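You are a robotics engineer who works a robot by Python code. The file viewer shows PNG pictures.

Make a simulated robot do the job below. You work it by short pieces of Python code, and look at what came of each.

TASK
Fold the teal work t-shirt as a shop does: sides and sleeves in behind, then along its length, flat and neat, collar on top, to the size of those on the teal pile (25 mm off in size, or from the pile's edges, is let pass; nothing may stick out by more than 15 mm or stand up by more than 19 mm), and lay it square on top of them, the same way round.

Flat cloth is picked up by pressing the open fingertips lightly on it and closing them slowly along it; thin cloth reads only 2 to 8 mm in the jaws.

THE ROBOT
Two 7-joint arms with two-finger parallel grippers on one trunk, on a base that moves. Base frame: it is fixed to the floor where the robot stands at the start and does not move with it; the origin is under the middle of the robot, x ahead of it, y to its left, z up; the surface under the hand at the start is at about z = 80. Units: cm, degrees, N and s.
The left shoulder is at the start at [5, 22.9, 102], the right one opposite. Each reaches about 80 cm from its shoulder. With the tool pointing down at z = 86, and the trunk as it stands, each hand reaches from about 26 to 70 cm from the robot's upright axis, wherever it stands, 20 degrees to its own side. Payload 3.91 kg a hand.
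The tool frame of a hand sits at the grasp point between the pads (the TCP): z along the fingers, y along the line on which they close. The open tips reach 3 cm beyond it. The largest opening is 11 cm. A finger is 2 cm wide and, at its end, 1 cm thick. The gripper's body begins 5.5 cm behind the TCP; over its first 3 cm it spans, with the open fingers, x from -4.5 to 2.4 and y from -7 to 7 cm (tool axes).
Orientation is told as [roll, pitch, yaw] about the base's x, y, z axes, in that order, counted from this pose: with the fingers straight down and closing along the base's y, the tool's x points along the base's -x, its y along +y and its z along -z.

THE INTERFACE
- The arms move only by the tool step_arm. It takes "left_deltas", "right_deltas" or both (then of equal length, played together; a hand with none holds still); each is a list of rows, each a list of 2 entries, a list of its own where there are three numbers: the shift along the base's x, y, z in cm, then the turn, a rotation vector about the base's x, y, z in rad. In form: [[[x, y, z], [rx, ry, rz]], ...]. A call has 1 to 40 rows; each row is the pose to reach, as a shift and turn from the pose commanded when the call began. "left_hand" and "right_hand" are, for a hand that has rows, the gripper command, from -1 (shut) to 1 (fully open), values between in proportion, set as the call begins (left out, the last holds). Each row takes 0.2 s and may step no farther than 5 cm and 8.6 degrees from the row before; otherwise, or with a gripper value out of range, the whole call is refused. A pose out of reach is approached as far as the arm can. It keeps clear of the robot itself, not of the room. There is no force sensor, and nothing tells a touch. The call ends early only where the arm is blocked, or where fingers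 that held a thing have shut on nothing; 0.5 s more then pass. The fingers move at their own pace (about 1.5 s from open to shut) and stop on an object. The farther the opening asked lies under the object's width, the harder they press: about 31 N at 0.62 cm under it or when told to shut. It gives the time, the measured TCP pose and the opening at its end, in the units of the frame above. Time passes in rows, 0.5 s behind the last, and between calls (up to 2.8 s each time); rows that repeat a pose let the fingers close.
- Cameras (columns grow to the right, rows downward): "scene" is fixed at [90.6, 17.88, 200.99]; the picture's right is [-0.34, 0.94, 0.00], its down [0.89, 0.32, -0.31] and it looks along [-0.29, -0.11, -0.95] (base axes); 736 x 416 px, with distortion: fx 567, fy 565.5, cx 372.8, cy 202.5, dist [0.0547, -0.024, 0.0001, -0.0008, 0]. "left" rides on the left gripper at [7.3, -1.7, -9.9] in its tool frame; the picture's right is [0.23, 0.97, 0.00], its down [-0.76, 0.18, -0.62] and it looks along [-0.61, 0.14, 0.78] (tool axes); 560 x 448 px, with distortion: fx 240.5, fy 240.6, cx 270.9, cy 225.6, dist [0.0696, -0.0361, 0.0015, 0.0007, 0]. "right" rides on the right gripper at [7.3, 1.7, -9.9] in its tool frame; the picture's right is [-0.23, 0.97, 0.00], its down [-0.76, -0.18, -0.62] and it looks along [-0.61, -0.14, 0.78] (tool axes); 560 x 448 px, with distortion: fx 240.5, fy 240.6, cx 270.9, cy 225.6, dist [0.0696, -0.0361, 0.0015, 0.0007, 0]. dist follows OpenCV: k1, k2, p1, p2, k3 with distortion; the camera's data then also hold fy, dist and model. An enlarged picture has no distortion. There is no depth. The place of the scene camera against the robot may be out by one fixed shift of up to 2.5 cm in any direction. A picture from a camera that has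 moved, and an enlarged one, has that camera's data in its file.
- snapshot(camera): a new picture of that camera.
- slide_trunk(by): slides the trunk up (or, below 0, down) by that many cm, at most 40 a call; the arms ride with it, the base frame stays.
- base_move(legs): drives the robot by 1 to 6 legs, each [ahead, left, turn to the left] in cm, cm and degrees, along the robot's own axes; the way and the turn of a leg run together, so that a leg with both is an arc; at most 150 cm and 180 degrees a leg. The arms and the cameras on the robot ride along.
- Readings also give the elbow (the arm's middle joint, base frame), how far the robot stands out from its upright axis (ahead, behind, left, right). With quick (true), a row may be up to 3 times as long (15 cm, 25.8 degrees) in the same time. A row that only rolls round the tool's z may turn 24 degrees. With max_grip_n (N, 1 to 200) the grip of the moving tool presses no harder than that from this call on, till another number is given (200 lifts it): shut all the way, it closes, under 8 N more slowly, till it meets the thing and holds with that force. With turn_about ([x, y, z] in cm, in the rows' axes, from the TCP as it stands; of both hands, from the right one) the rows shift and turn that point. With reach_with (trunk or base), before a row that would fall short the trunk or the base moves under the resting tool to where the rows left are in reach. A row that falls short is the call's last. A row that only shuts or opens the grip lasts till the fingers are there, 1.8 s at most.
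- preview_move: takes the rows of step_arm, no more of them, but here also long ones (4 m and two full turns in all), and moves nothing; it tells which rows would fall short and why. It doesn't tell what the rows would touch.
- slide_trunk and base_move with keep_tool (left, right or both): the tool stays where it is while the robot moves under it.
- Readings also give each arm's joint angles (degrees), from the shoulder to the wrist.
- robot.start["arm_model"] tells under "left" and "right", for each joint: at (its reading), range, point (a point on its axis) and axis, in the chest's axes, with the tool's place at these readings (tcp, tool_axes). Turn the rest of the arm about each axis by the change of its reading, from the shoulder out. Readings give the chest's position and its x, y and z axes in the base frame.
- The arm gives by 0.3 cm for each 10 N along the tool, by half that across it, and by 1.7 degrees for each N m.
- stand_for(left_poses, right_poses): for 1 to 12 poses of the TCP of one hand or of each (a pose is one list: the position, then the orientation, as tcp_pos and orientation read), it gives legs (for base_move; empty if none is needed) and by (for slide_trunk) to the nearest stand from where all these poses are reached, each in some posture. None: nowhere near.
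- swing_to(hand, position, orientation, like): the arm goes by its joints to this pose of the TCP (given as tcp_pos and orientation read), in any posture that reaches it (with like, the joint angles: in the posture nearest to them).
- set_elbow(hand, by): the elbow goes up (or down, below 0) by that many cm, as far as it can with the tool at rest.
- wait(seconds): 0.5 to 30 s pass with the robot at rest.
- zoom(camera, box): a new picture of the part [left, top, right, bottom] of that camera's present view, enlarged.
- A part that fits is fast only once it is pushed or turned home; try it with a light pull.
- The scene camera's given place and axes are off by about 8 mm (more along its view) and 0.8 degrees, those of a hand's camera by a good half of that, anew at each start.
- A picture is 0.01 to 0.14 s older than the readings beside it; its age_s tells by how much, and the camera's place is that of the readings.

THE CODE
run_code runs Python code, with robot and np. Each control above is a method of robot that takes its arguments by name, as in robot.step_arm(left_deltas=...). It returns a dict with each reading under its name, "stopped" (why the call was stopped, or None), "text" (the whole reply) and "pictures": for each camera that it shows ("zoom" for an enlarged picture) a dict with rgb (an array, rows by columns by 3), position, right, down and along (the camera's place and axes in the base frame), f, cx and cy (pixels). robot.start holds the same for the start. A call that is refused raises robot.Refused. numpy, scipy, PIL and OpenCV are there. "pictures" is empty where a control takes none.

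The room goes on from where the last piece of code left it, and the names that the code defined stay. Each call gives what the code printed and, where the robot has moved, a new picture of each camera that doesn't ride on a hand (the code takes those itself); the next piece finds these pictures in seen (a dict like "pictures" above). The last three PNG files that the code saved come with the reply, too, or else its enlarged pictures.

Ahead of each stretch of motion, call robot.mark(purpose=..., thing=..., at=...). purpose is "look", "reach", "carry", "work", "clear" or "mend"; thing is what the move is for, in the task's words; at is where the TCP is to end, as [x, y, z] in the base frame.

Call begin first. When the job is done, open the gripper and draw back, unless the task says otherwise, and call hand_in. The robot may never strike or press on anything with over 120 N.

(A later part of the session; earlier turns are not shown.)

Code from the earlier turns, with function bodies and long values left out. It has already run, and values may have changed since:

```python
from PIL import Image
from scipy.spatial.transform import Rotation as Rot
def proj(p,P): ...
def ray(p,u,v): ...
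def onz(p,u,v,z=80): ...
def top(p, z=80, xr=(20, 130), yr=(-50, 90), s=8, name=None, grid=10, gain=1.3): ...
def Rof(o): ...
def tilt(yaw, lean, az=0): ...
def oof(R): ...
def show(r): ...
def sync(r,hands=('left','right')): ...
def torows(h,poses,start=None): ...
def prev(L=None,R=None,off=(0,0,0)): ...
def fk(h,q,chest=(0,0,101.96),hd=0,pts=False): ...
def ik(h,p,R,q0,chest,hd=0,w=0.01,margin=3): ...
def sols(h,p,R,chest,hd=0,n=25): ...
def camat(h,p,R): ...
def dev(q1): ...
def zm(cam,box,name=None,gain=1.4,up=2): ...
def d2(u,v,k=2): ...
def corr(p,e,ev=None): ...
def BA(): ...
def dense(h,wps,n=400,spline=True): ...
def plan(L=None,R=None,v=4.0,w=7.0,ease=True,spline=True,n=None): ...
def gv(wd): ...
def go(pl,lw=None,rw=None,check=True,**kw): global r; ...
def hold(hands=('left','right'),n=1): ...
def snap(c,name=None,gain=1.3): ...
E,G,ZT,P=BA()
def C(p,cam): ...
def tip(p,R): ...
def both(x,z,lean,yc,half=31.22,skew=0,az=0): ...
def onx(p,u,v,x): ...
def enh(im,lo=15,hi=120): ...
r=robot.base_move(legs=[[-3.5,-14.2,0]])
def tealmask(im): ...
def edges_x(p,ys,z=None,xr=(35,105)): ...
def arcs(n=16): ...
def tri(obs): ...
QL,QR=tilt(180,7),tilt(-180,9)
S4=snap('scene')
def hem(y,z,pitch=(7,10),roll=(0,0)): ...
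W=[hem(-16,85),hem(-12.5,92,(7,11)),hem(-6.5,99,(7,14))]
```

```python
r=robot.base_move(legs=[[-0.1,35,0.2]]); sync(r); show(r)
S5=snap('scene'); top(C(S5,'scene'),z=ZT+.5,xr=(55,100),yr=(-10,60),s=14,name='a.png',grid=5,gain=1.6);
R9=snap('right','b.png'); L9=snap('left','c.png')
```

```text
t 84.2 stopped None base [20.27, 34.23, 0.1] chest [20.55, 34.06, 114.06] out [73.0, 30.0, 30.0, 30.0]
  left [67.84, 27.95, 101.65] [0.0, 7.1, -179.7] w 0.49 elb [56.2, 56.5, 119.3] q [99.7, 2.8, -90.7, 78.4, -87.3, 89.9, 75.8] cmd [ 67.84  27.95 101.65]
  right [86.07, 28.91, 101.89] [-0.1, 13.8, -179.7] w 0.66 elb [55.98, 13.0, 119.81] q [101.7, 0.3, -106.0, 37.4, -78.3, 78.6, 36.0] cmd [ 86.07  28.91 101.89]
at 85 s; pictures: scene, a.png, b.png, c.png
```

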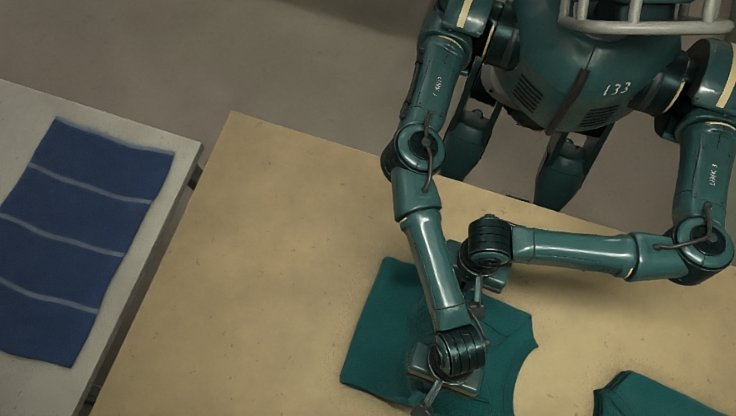

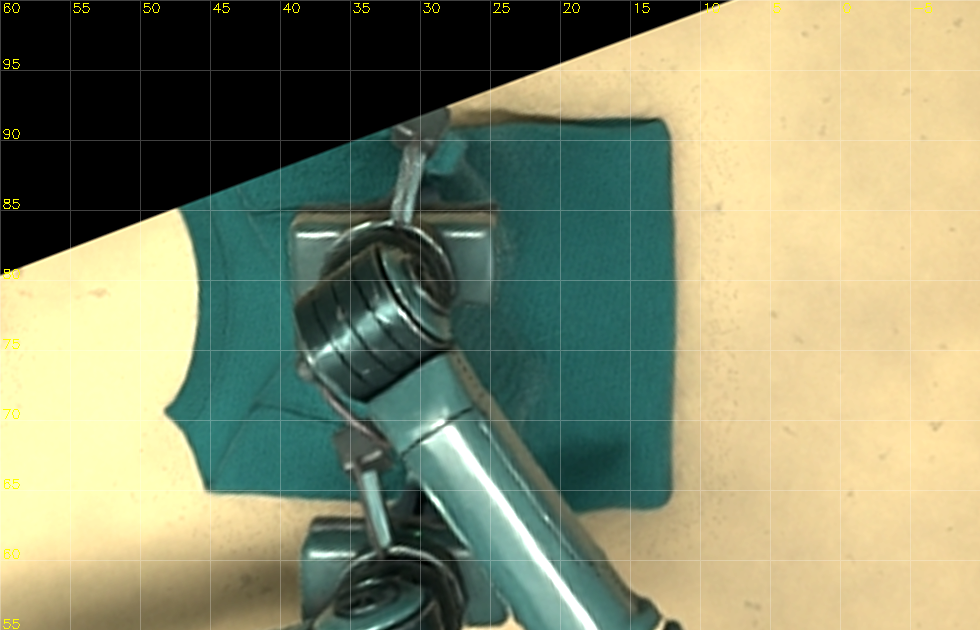

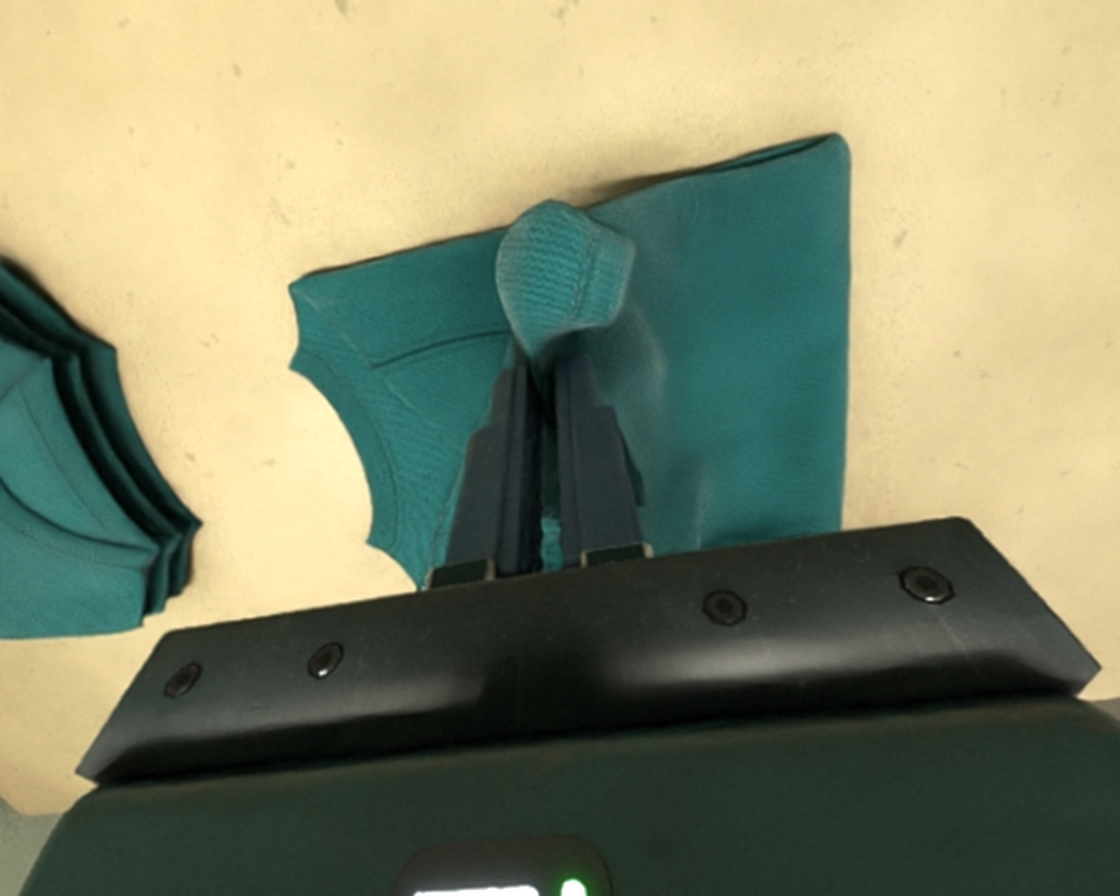

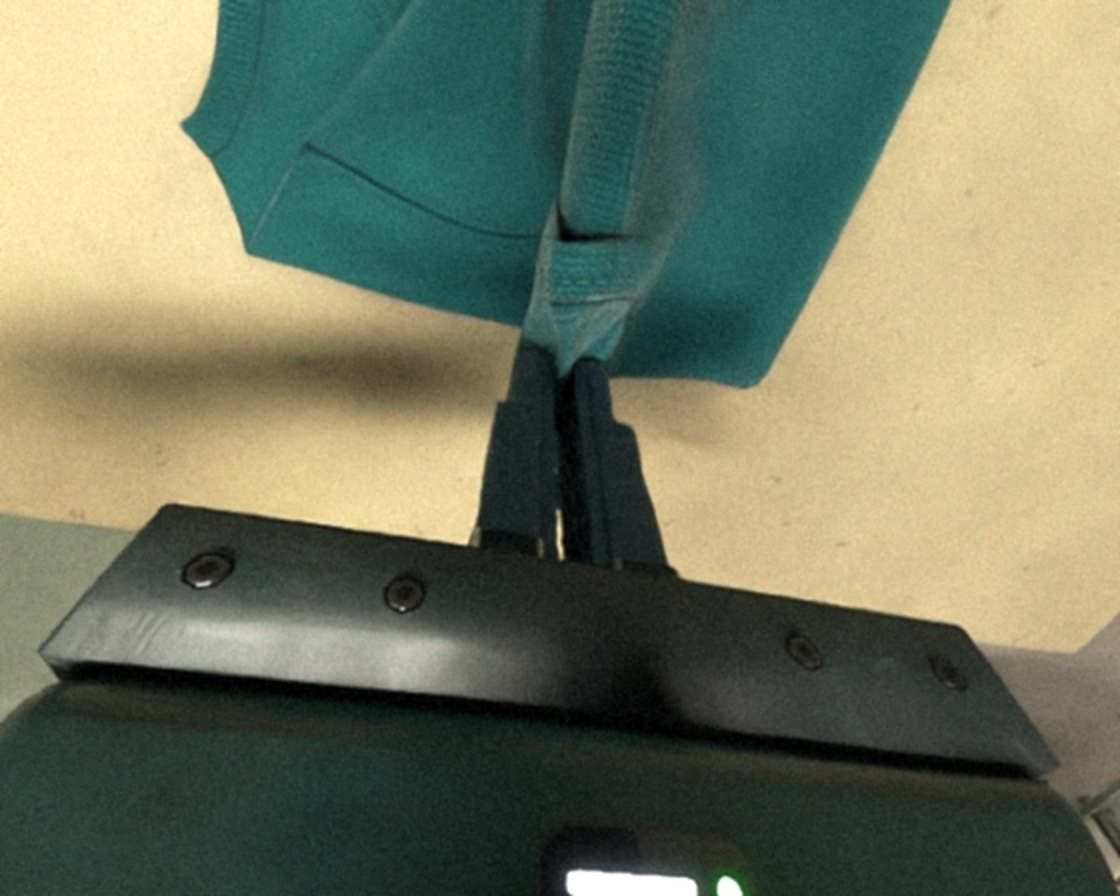

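```python
W=[hem(32.5,94,(6,19),(-6,0)),hem(35.7,88.5,(5,23),(-14,0))]
ok=go(plan(L=[w[0] for w in W],R=[w[1] for w in W],v=2.2))
if ok and not r['stopped']:
    r=robot.base_move(legs=[[3.8,21.5,0]],keep_tool='both'); print(r['stopped']); show(r)
    S5=snap('scene'); top(C(S5,'scene'),z=ZT+.5,xr=(55,100),yr=(-10,60),s=14,name='a.png',grid=5,gain=1.6);
    R9=snap('right','b.png'); L9=snap('left','c.png')
```

```text
t 86.6 stopped None base [20.27, 34.25, 0.1] chest [20.55, 34.09, 114.06] out [70.0, 30.0, 39.0, 30.0]
  left [67.89, 35.64, 91.02] [14.0, 5.0, -178.8] w 0.49 elb [54.58, 67.81, 111.7] q [85.6, 24.0, -92.8, 94.8, -94.8, 71.0, 71.7] cmd [67.94 35.57 91.05]
  right [85.6, 35.78, 91.26] [0.2, 22.9, -179.8] w 0.66 elb [56.21, 16.3, 114.8] q [92.9, -6.0, -112.6, 42.1, -89.1, 61.9, 51.7] cmd [85.63 35.7  91.26]
None
t 91.4 stopped None base [24.46, 55.19, 0.5] chest [24.31, 55.14, 114.0] out [66.0, 30.0, 30.0, 46.0]
  left [67.95, 35.22, 91.01] [14.2, 4.9, -178.6] w 0.49 elb [58.81, 68.91, 111.09] q [84.6, -13.5, -92.3, 65.8, -96.9, 72.1, 80.7] cmd [67.94 35.57 91.05]
  right [85.64, 35.37, 91.29] [0.2, 22.9, -179.8] w 0.66 elb [56.21, 17.39, 118.48] q [101.5, 32.0, -118.5, 80.0, -94.9, 54.7, 52.0] cmd [85.63 35.7  91.26]
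at 91 s; pictures: scene, a.png, b.png, c.png
```

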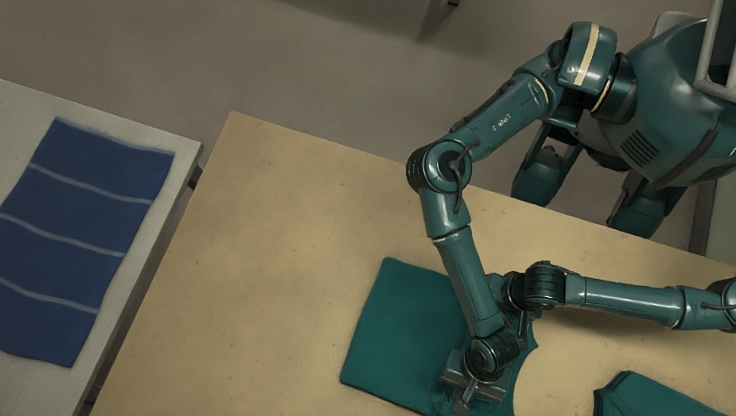

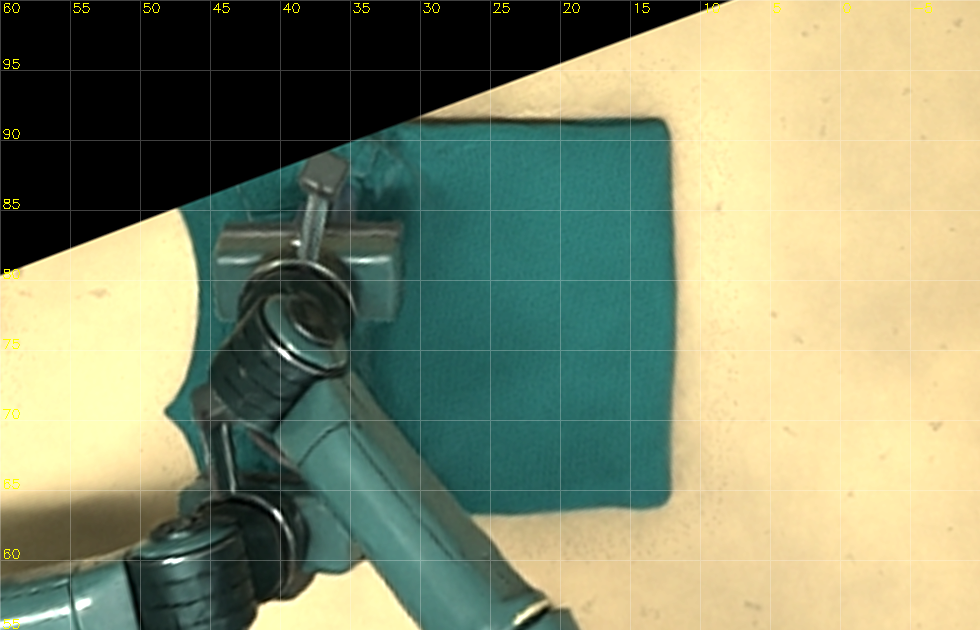

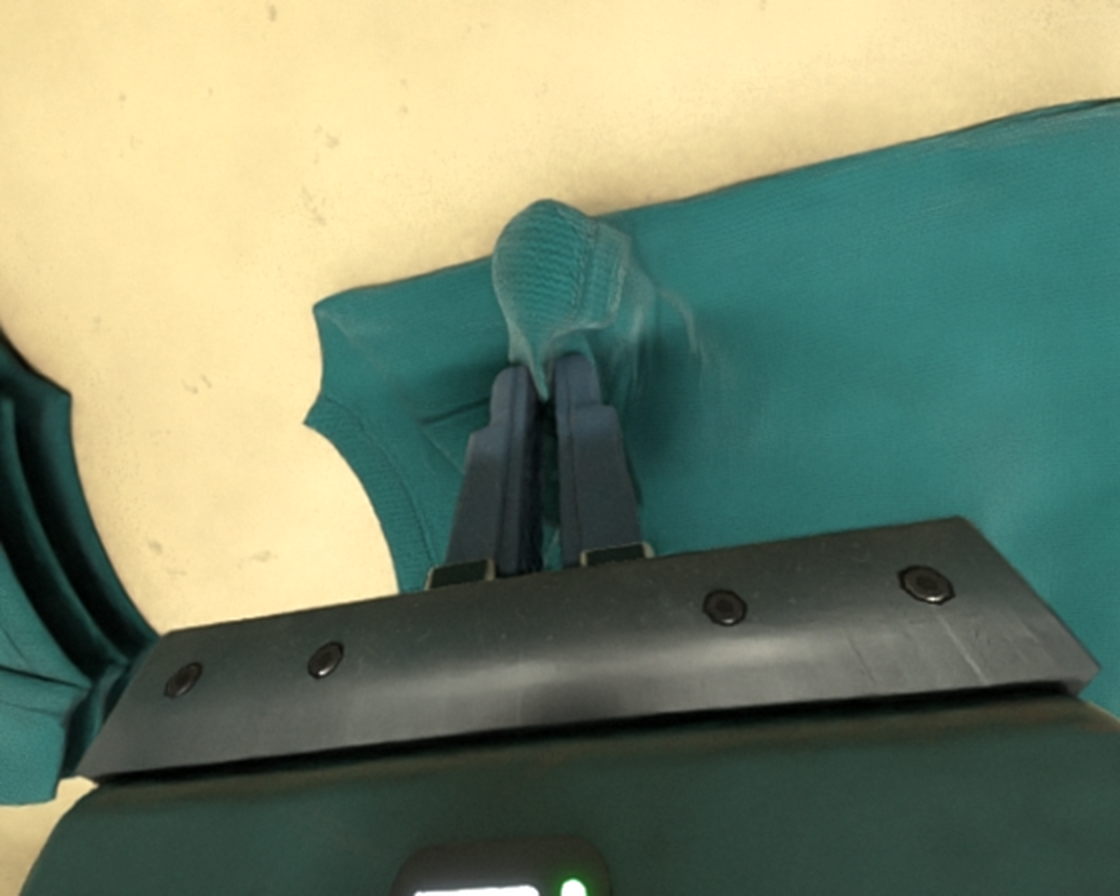

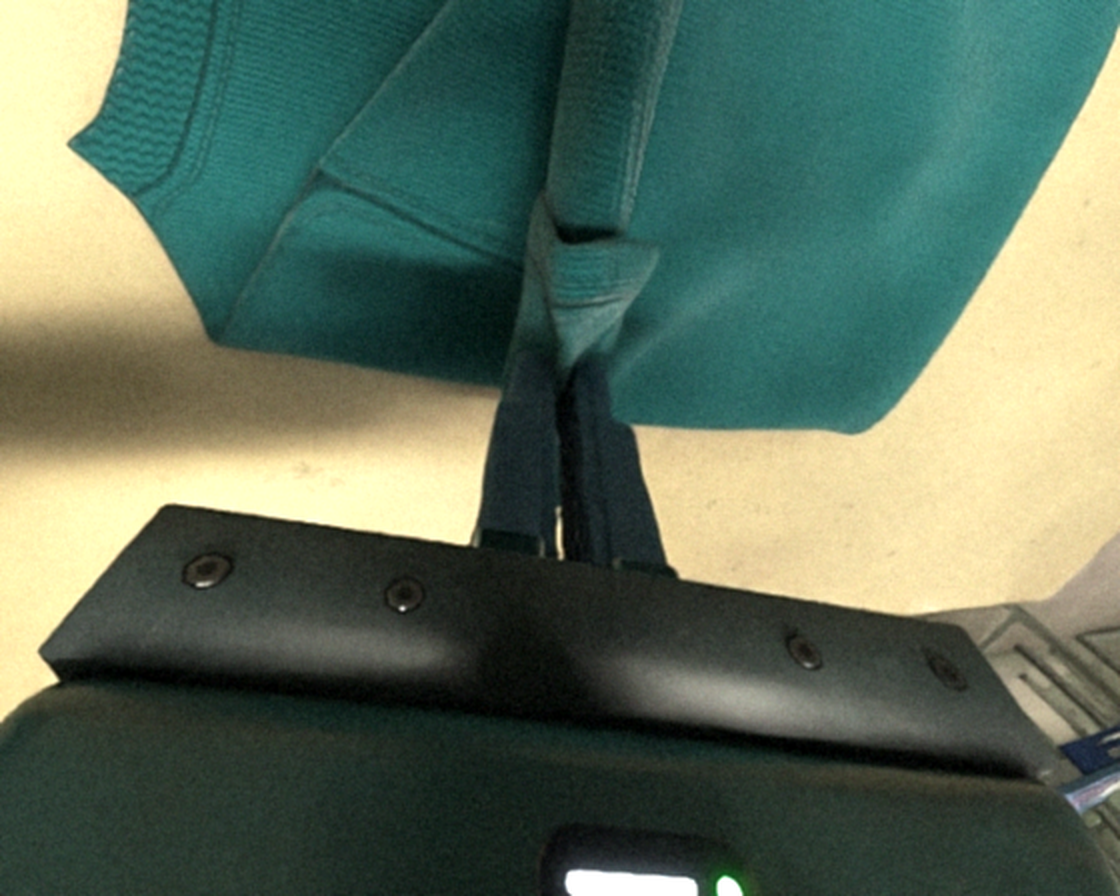

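```python
sync(r)
def hem(y,z,pitch=(7,10),roll=(0,0),dx=0.4):
    def Q(yaw,p,ro): return Rot.from_euler('x',ro,degrees=True)*tilt(yaw,p)
    return tip([68.2+dx,y-0.85,z-0.35],Q(180,pitch[0],roll[0])),tip([86.8+dx,y,z],Q(-180,pitch[1],roll[1]))
W=[hem(38.2,85,(3,15),(-20,-12)),hem(40.3,82.5,(2,9),(-25,-25))]
ok=go(plan(L=[w[0] for w in W],R=[w[1] for w in W],v=1.6,w=6))
S5=snap('scene'); top(C(S5,'scene'),z=ZT+1,xr=(55,100),yr=(-10,60),s=14,name='a.png',grid=5,gain=1.6);
R9=snap('right','b.png'); L9=snap('left','c.png')
```

```text
t 93.4 stopped None base [24.46, 55.2, 0.5] chest [24.3, 55.18, 114.0] out [71.0, 30.0, 30.0, 30.0]
  left [68.48, 40.76, 84.91] [25.1, 1.8, -179.3] w 0.49 elb [59.29, 77.38, 105.98] q [75.2, 2.2, -93.0, 78.2, -99.6, 58.7, 75.9] cmd [68.5  40.72 84.87]
  right [86.72, 41.56, 85.25] [25.5, 7.9, -175.9] w 0.66 elb [60.29, 33.91, 112.69] q [89.6, 0.2, -123.4, 42.4, -90.4, 77.7, 42.8] cmd [86.73 41.55 85.19]
at 93 s; pictures: scene, a.png, b.png, c.png
```

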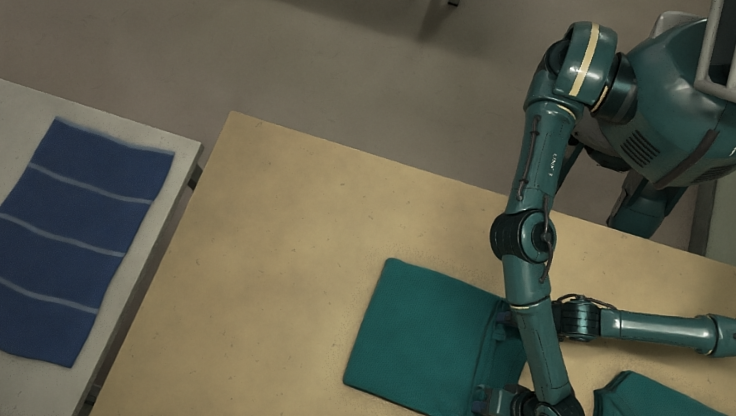

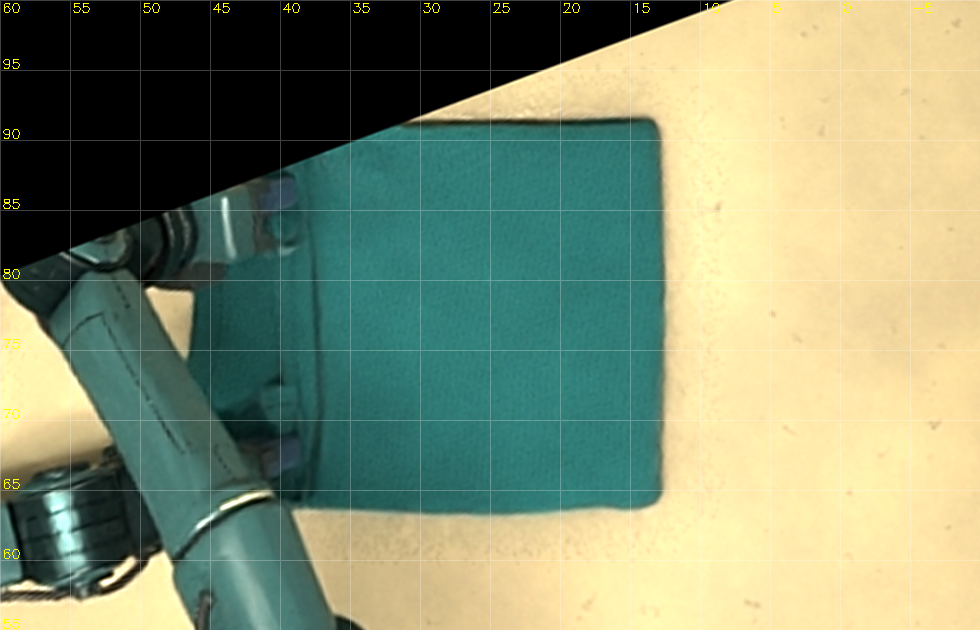

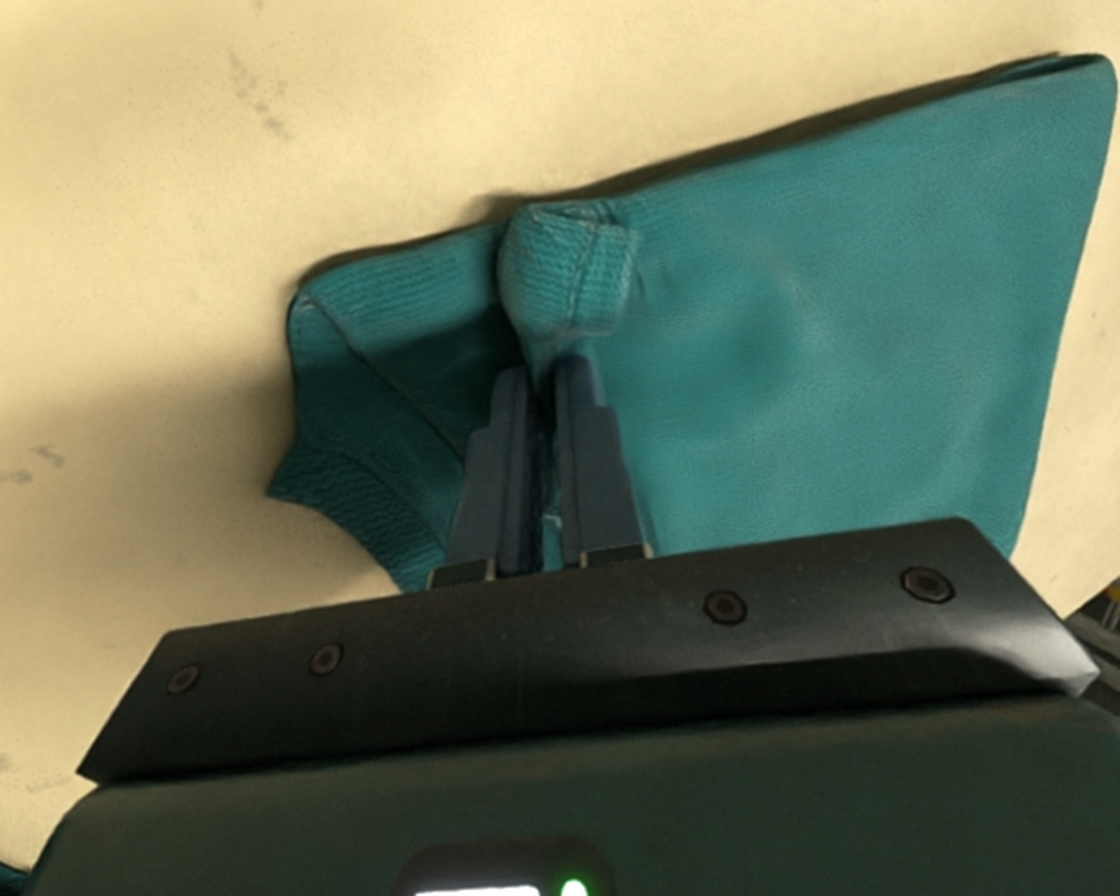

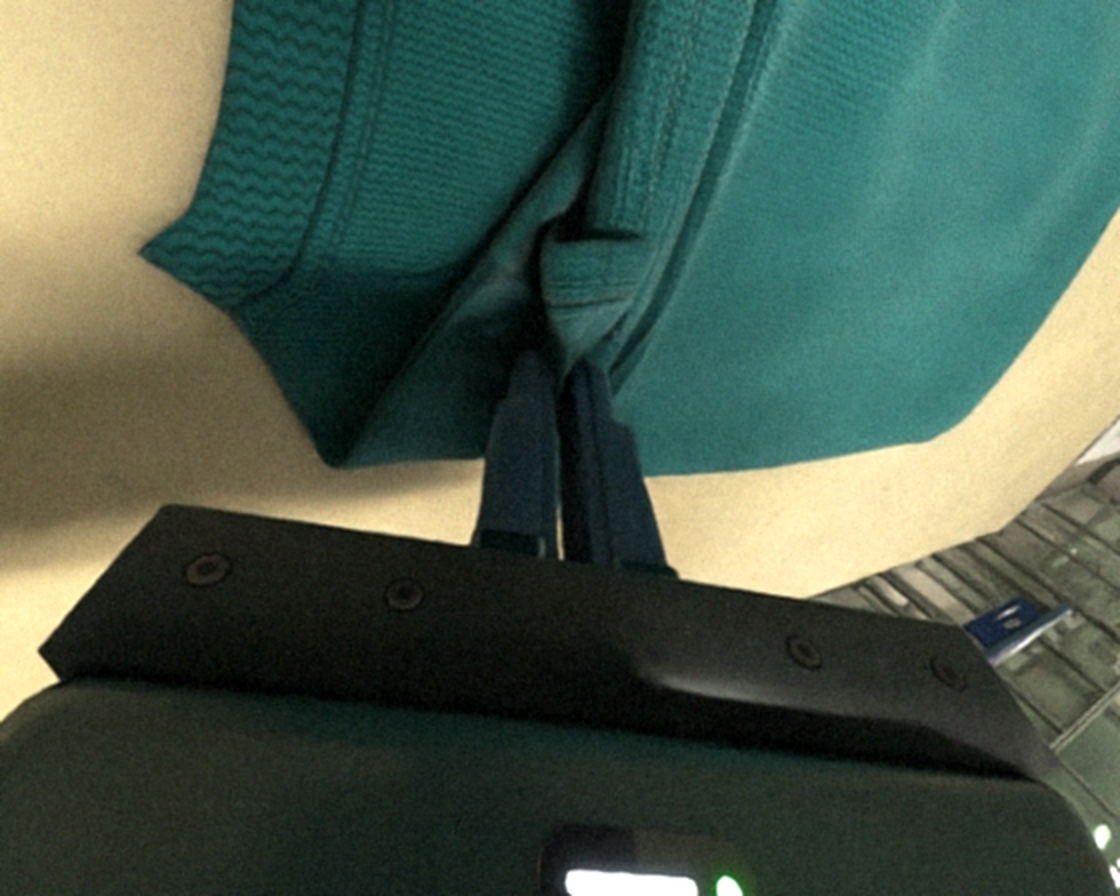

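```python
seq=[(40.6,82.6,-21),(41.4,82.7,-14),(42.6,82.7,-7),(44.0,82.5,-1),(45.5,82.3,3),(47.0,82.2,4),(48.4,82.3,4),(49.2,83.3,3),(48.2,85.5,1),(46,87,0)]
W=[hem(y,z,(2,9),(ro,ro)) for y,z,ro in seq]
go({'left':[w[0] for w in W],'right':[w[1] for w in W]},lw=5.5,rw=5.5)
S5=snap('scene')
R9=snap('right','b.png'); L9=snap('left','c.png')
a=top(C(L9,'left'),z=ZT+.8,xr=(58,98),yr=(30,54),s=20,grid=2,gain=1.3)
b=top(C(R9,'right'),z=ZT+.8,xr=(58,98),yr=(30,54),s=20,grid=2,gain=1.3)
c=top(C(S5,'scene'),z=ZT+.8,xr=(58,98),yr=(30,54),s=20,grid=2,gain=1.8)
Image.fromarray(np.hstack([a,b,c])).save('a.png')
```

```text
t 95.9 stopped None base [24.46, 55.2, 0.5] chest [24.29, 55.21, 113.98] out [71.0, 30.0, 30.0, 34.0]
  left [68.54, 45.18, 89.61] [-0.2, 1.8, 179.9] w 5.46 elb [60.01, 73.9, 112.11] q [86.8, -4.2, -96.1, 74.1, -93.3, 83.3, 78.5] cmd [68.5  45.15 89.65]
  right [86.77, 46.06, 89.95] [0.1, 9.0, -179.8] w 5.49 elb [60.21, 28.6, 115.22] q [93.5, 10.4, -110.2, 52.9, -81.3, 69.9, 41.8] cmd [86.73 46.   89.96]
at 96 s; pictures: scene, b.png, c.png, a.png
```

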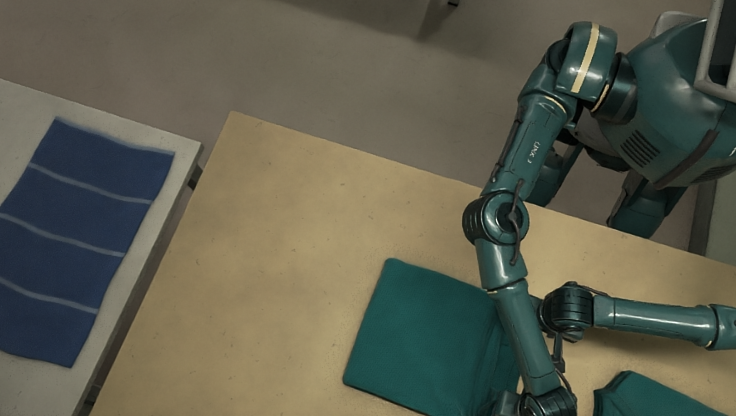

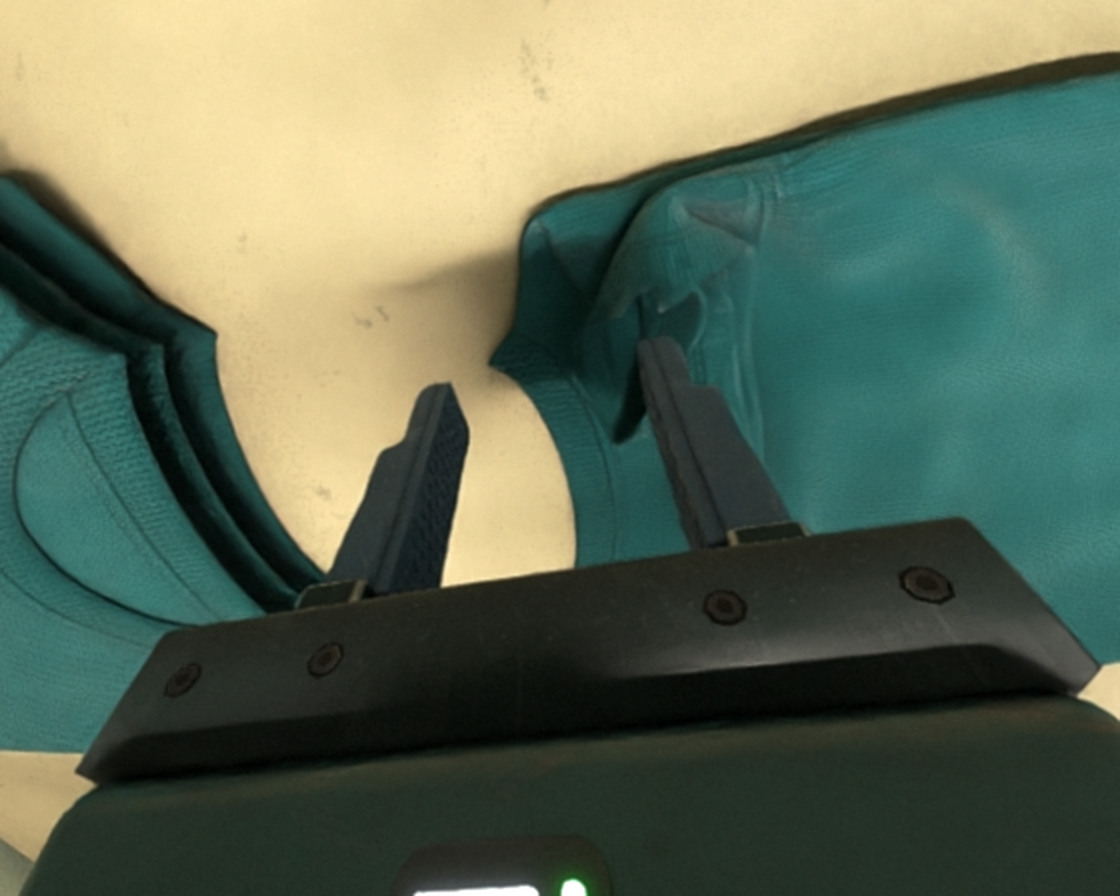

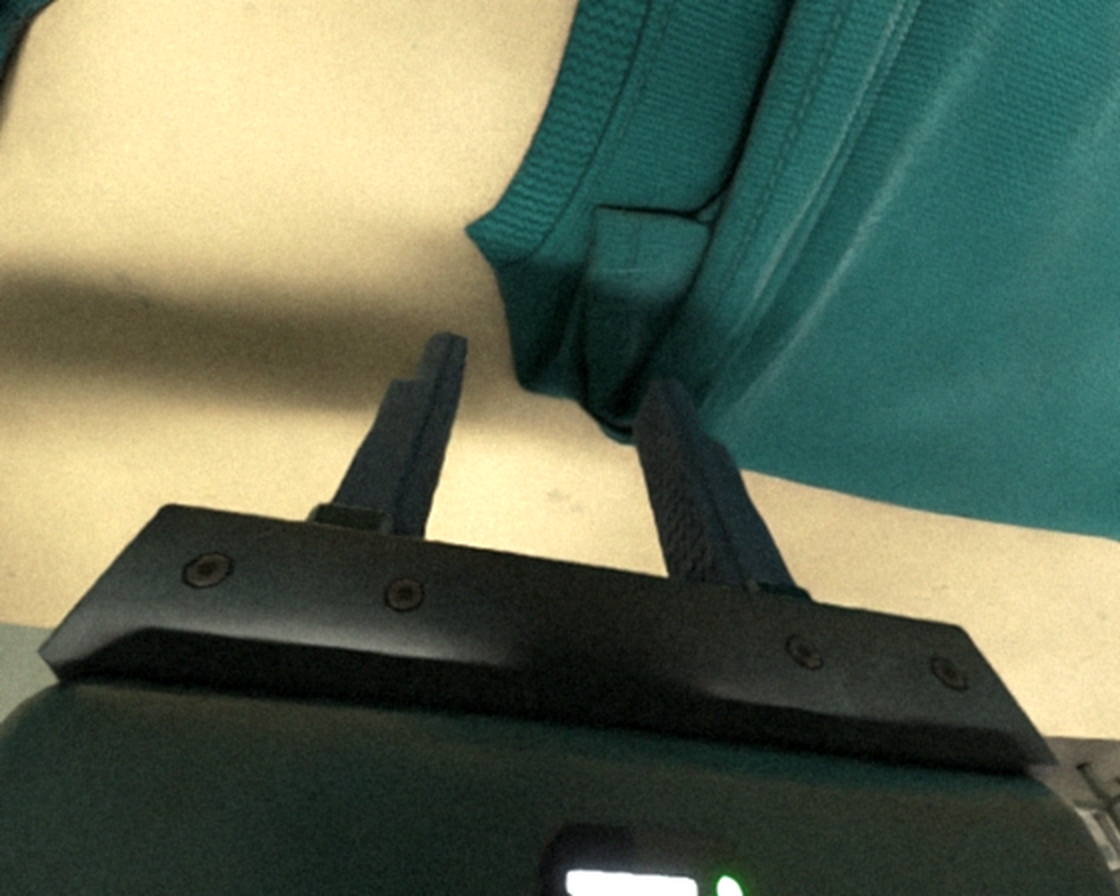

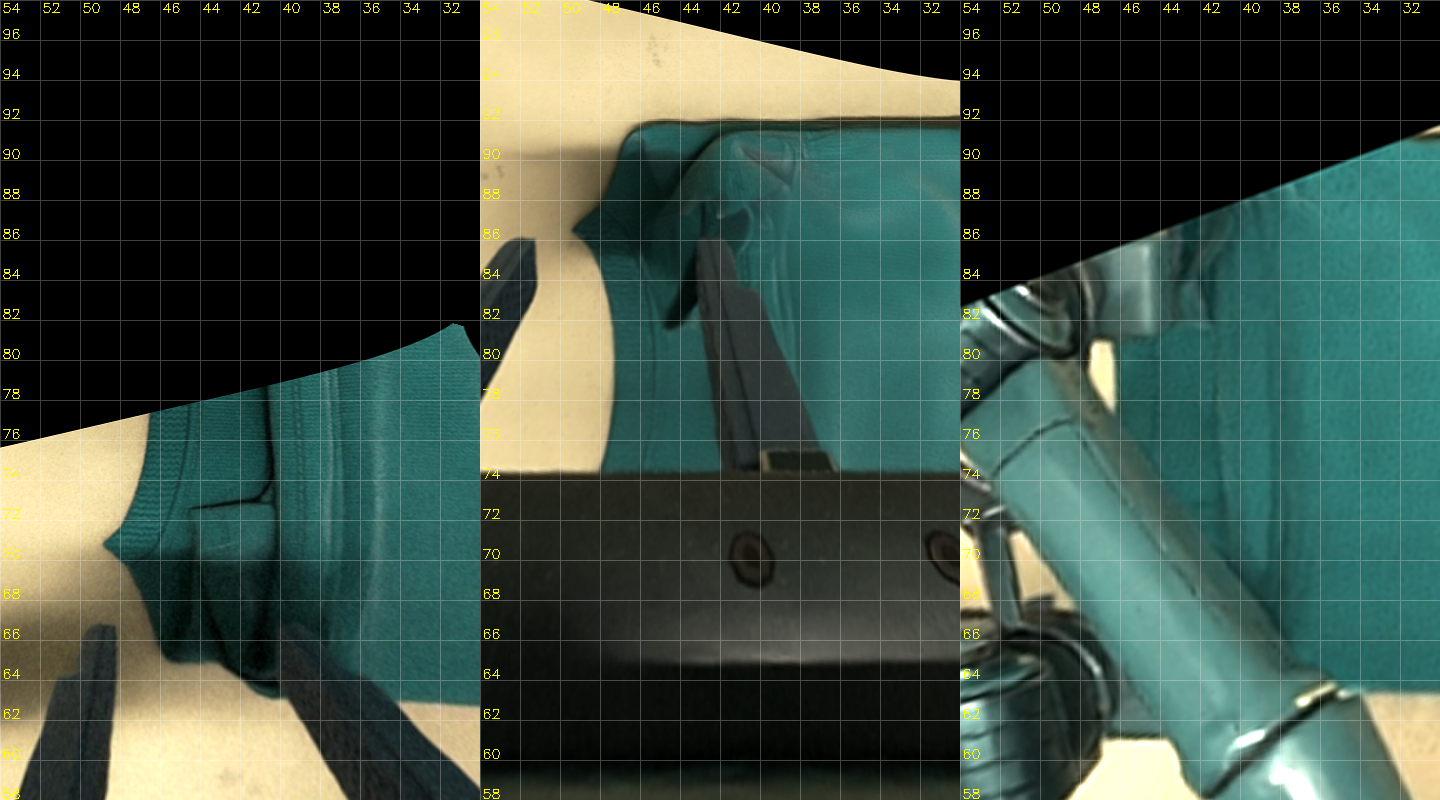

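```python
Zr=zm('right',[250,60,430,240],'a.png',gain=2.0); Zl=zm('left',[250,20,490,250],'b.png',gain=1.7); Zs=zm('scene',[440,290,560,416],'c.png',gain=2.4)
```

```text
at 96 s; pictures: a.png, b.png, c.png
```

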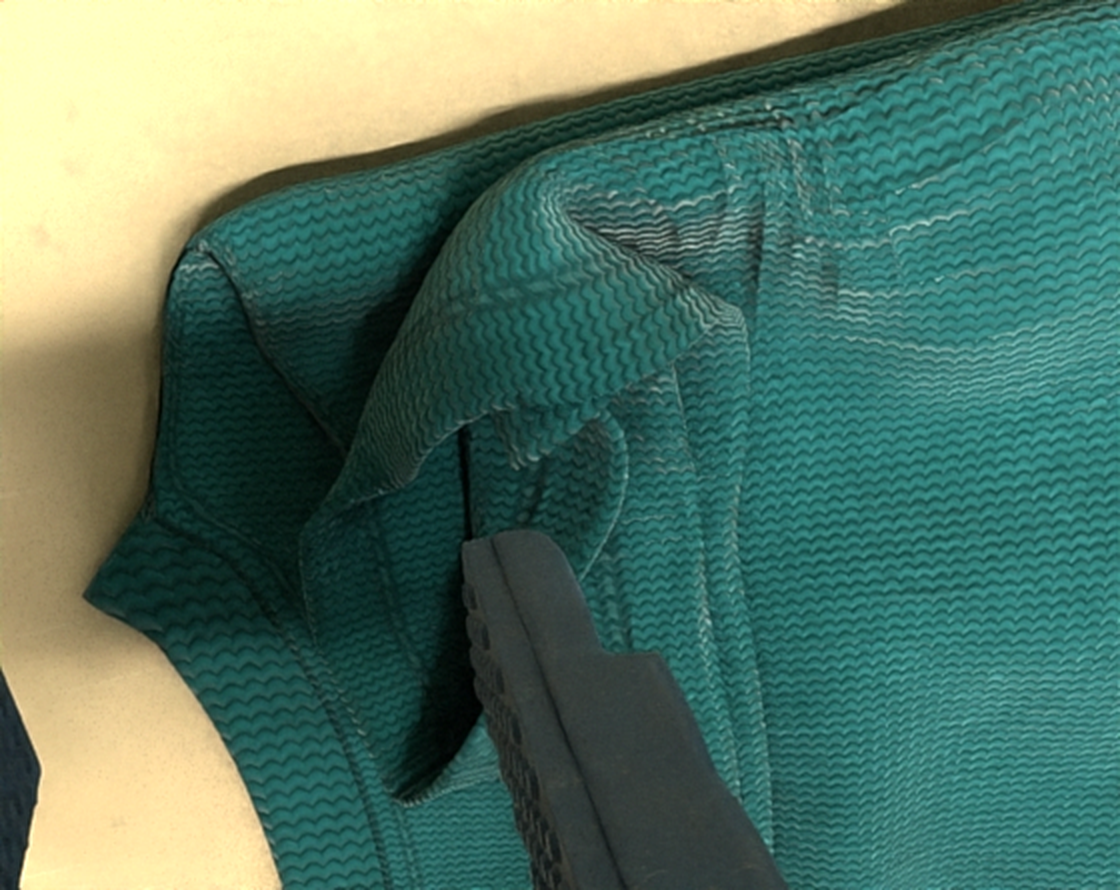

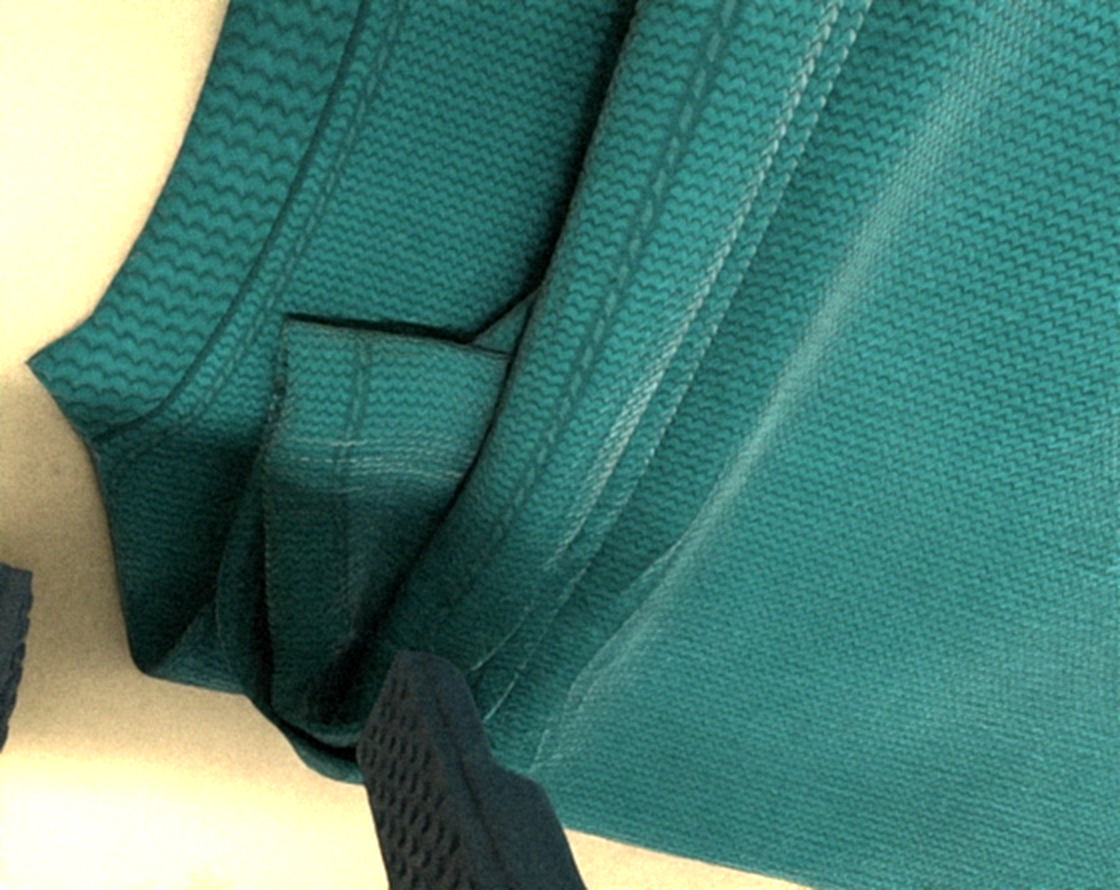

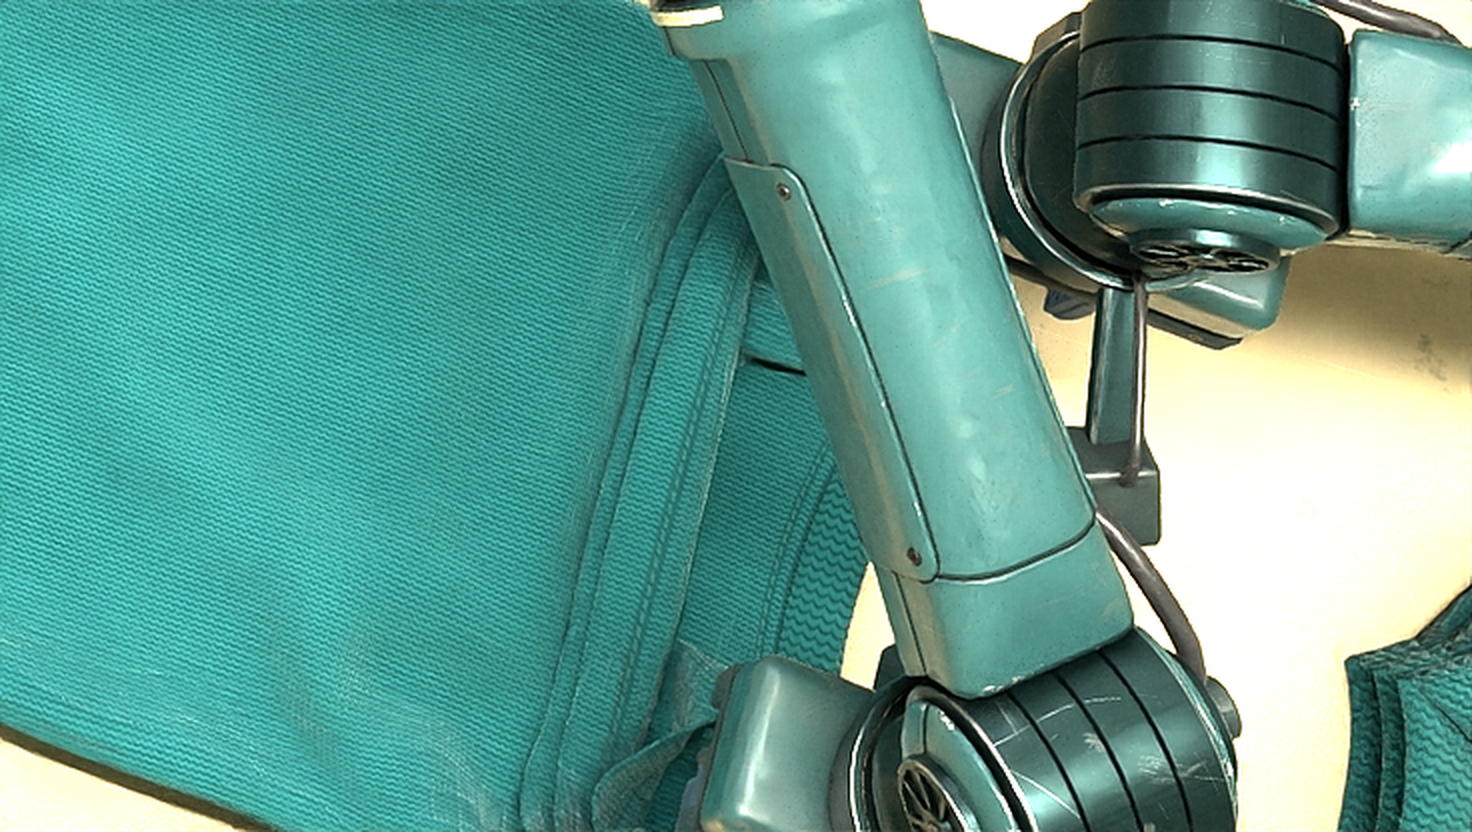

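```python
def Q(yaw,p,ro): return Rot.from_euler('x',ro,degrees=True)*tilt(yaw,p)
def fing(p,R,w,side):
    # pose that puts the centre of one fingertip (side: -1 = the one towards -y) at p
    yv=R.apply([0,1,0]); yv=yv*np.sign(yv[1])
    return tip(np.array(p,float)-side*(w/2+0.4)*yv,R)
robot.mark(purpose='mend',thing='hem of the teal work t-shirt',at=[84.5,49,85])
A,B=Q(180,2,8),Q(-180,7,8)
Lw=[fing(p,A,5.5,-1) for p in [(66.8,38.2,83.2),(66.8,38.3,81.35),(66.8,41.5,81.3),(66.8,45.0,81.5),(66.8,46.0,83.0),(66.8,44,86.5)]]
Rw=[fing(p,B,5.5,-1) for p in [(84.6,38.9,83.6),(84.6,39.0,81.8),(84.6,42.2,81.75),(84.6,45.7,81.95),(84.8,46.7,83.4),(85.5,44.7,86.9)]]
go(plan(L=Lw,R=Rw,v=1.3))
R9=snap('right','b.png',1.6); L9=snap('left','c.png',1.5); Zs=zm('scene',[320,240,580,416],'a.png',gain=2.2)
```

```text
t 100.3 stopped None base [24.46, 55.2, 0.5] chest [24.28, 55.18, 113.97] out [70.0, 30.0, 30.0, 36.0]
  left [66.68, 46.75, 89.9] [-7.9, 1.9, 179.6] w 5.46 elb [59.88, 73.3, 113.11] q [88.9, -5.4, -98.6, 76.7, -92.1, 89.1, 82.0] cmd [66.7  46.7  89.91]
  right [85.14, 47.42, 90.31] [-8.1, 6.9, 179.1] w 5.49 elb [59.8, 26.41, 115.09] q [93.2, 14.5, -107.4, 58.5, -77.1, 67.0, 42.3] cmd [85.13 47.4  90.29]
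at 100 s; pictures: scene, b.png, c.png, a.png
```

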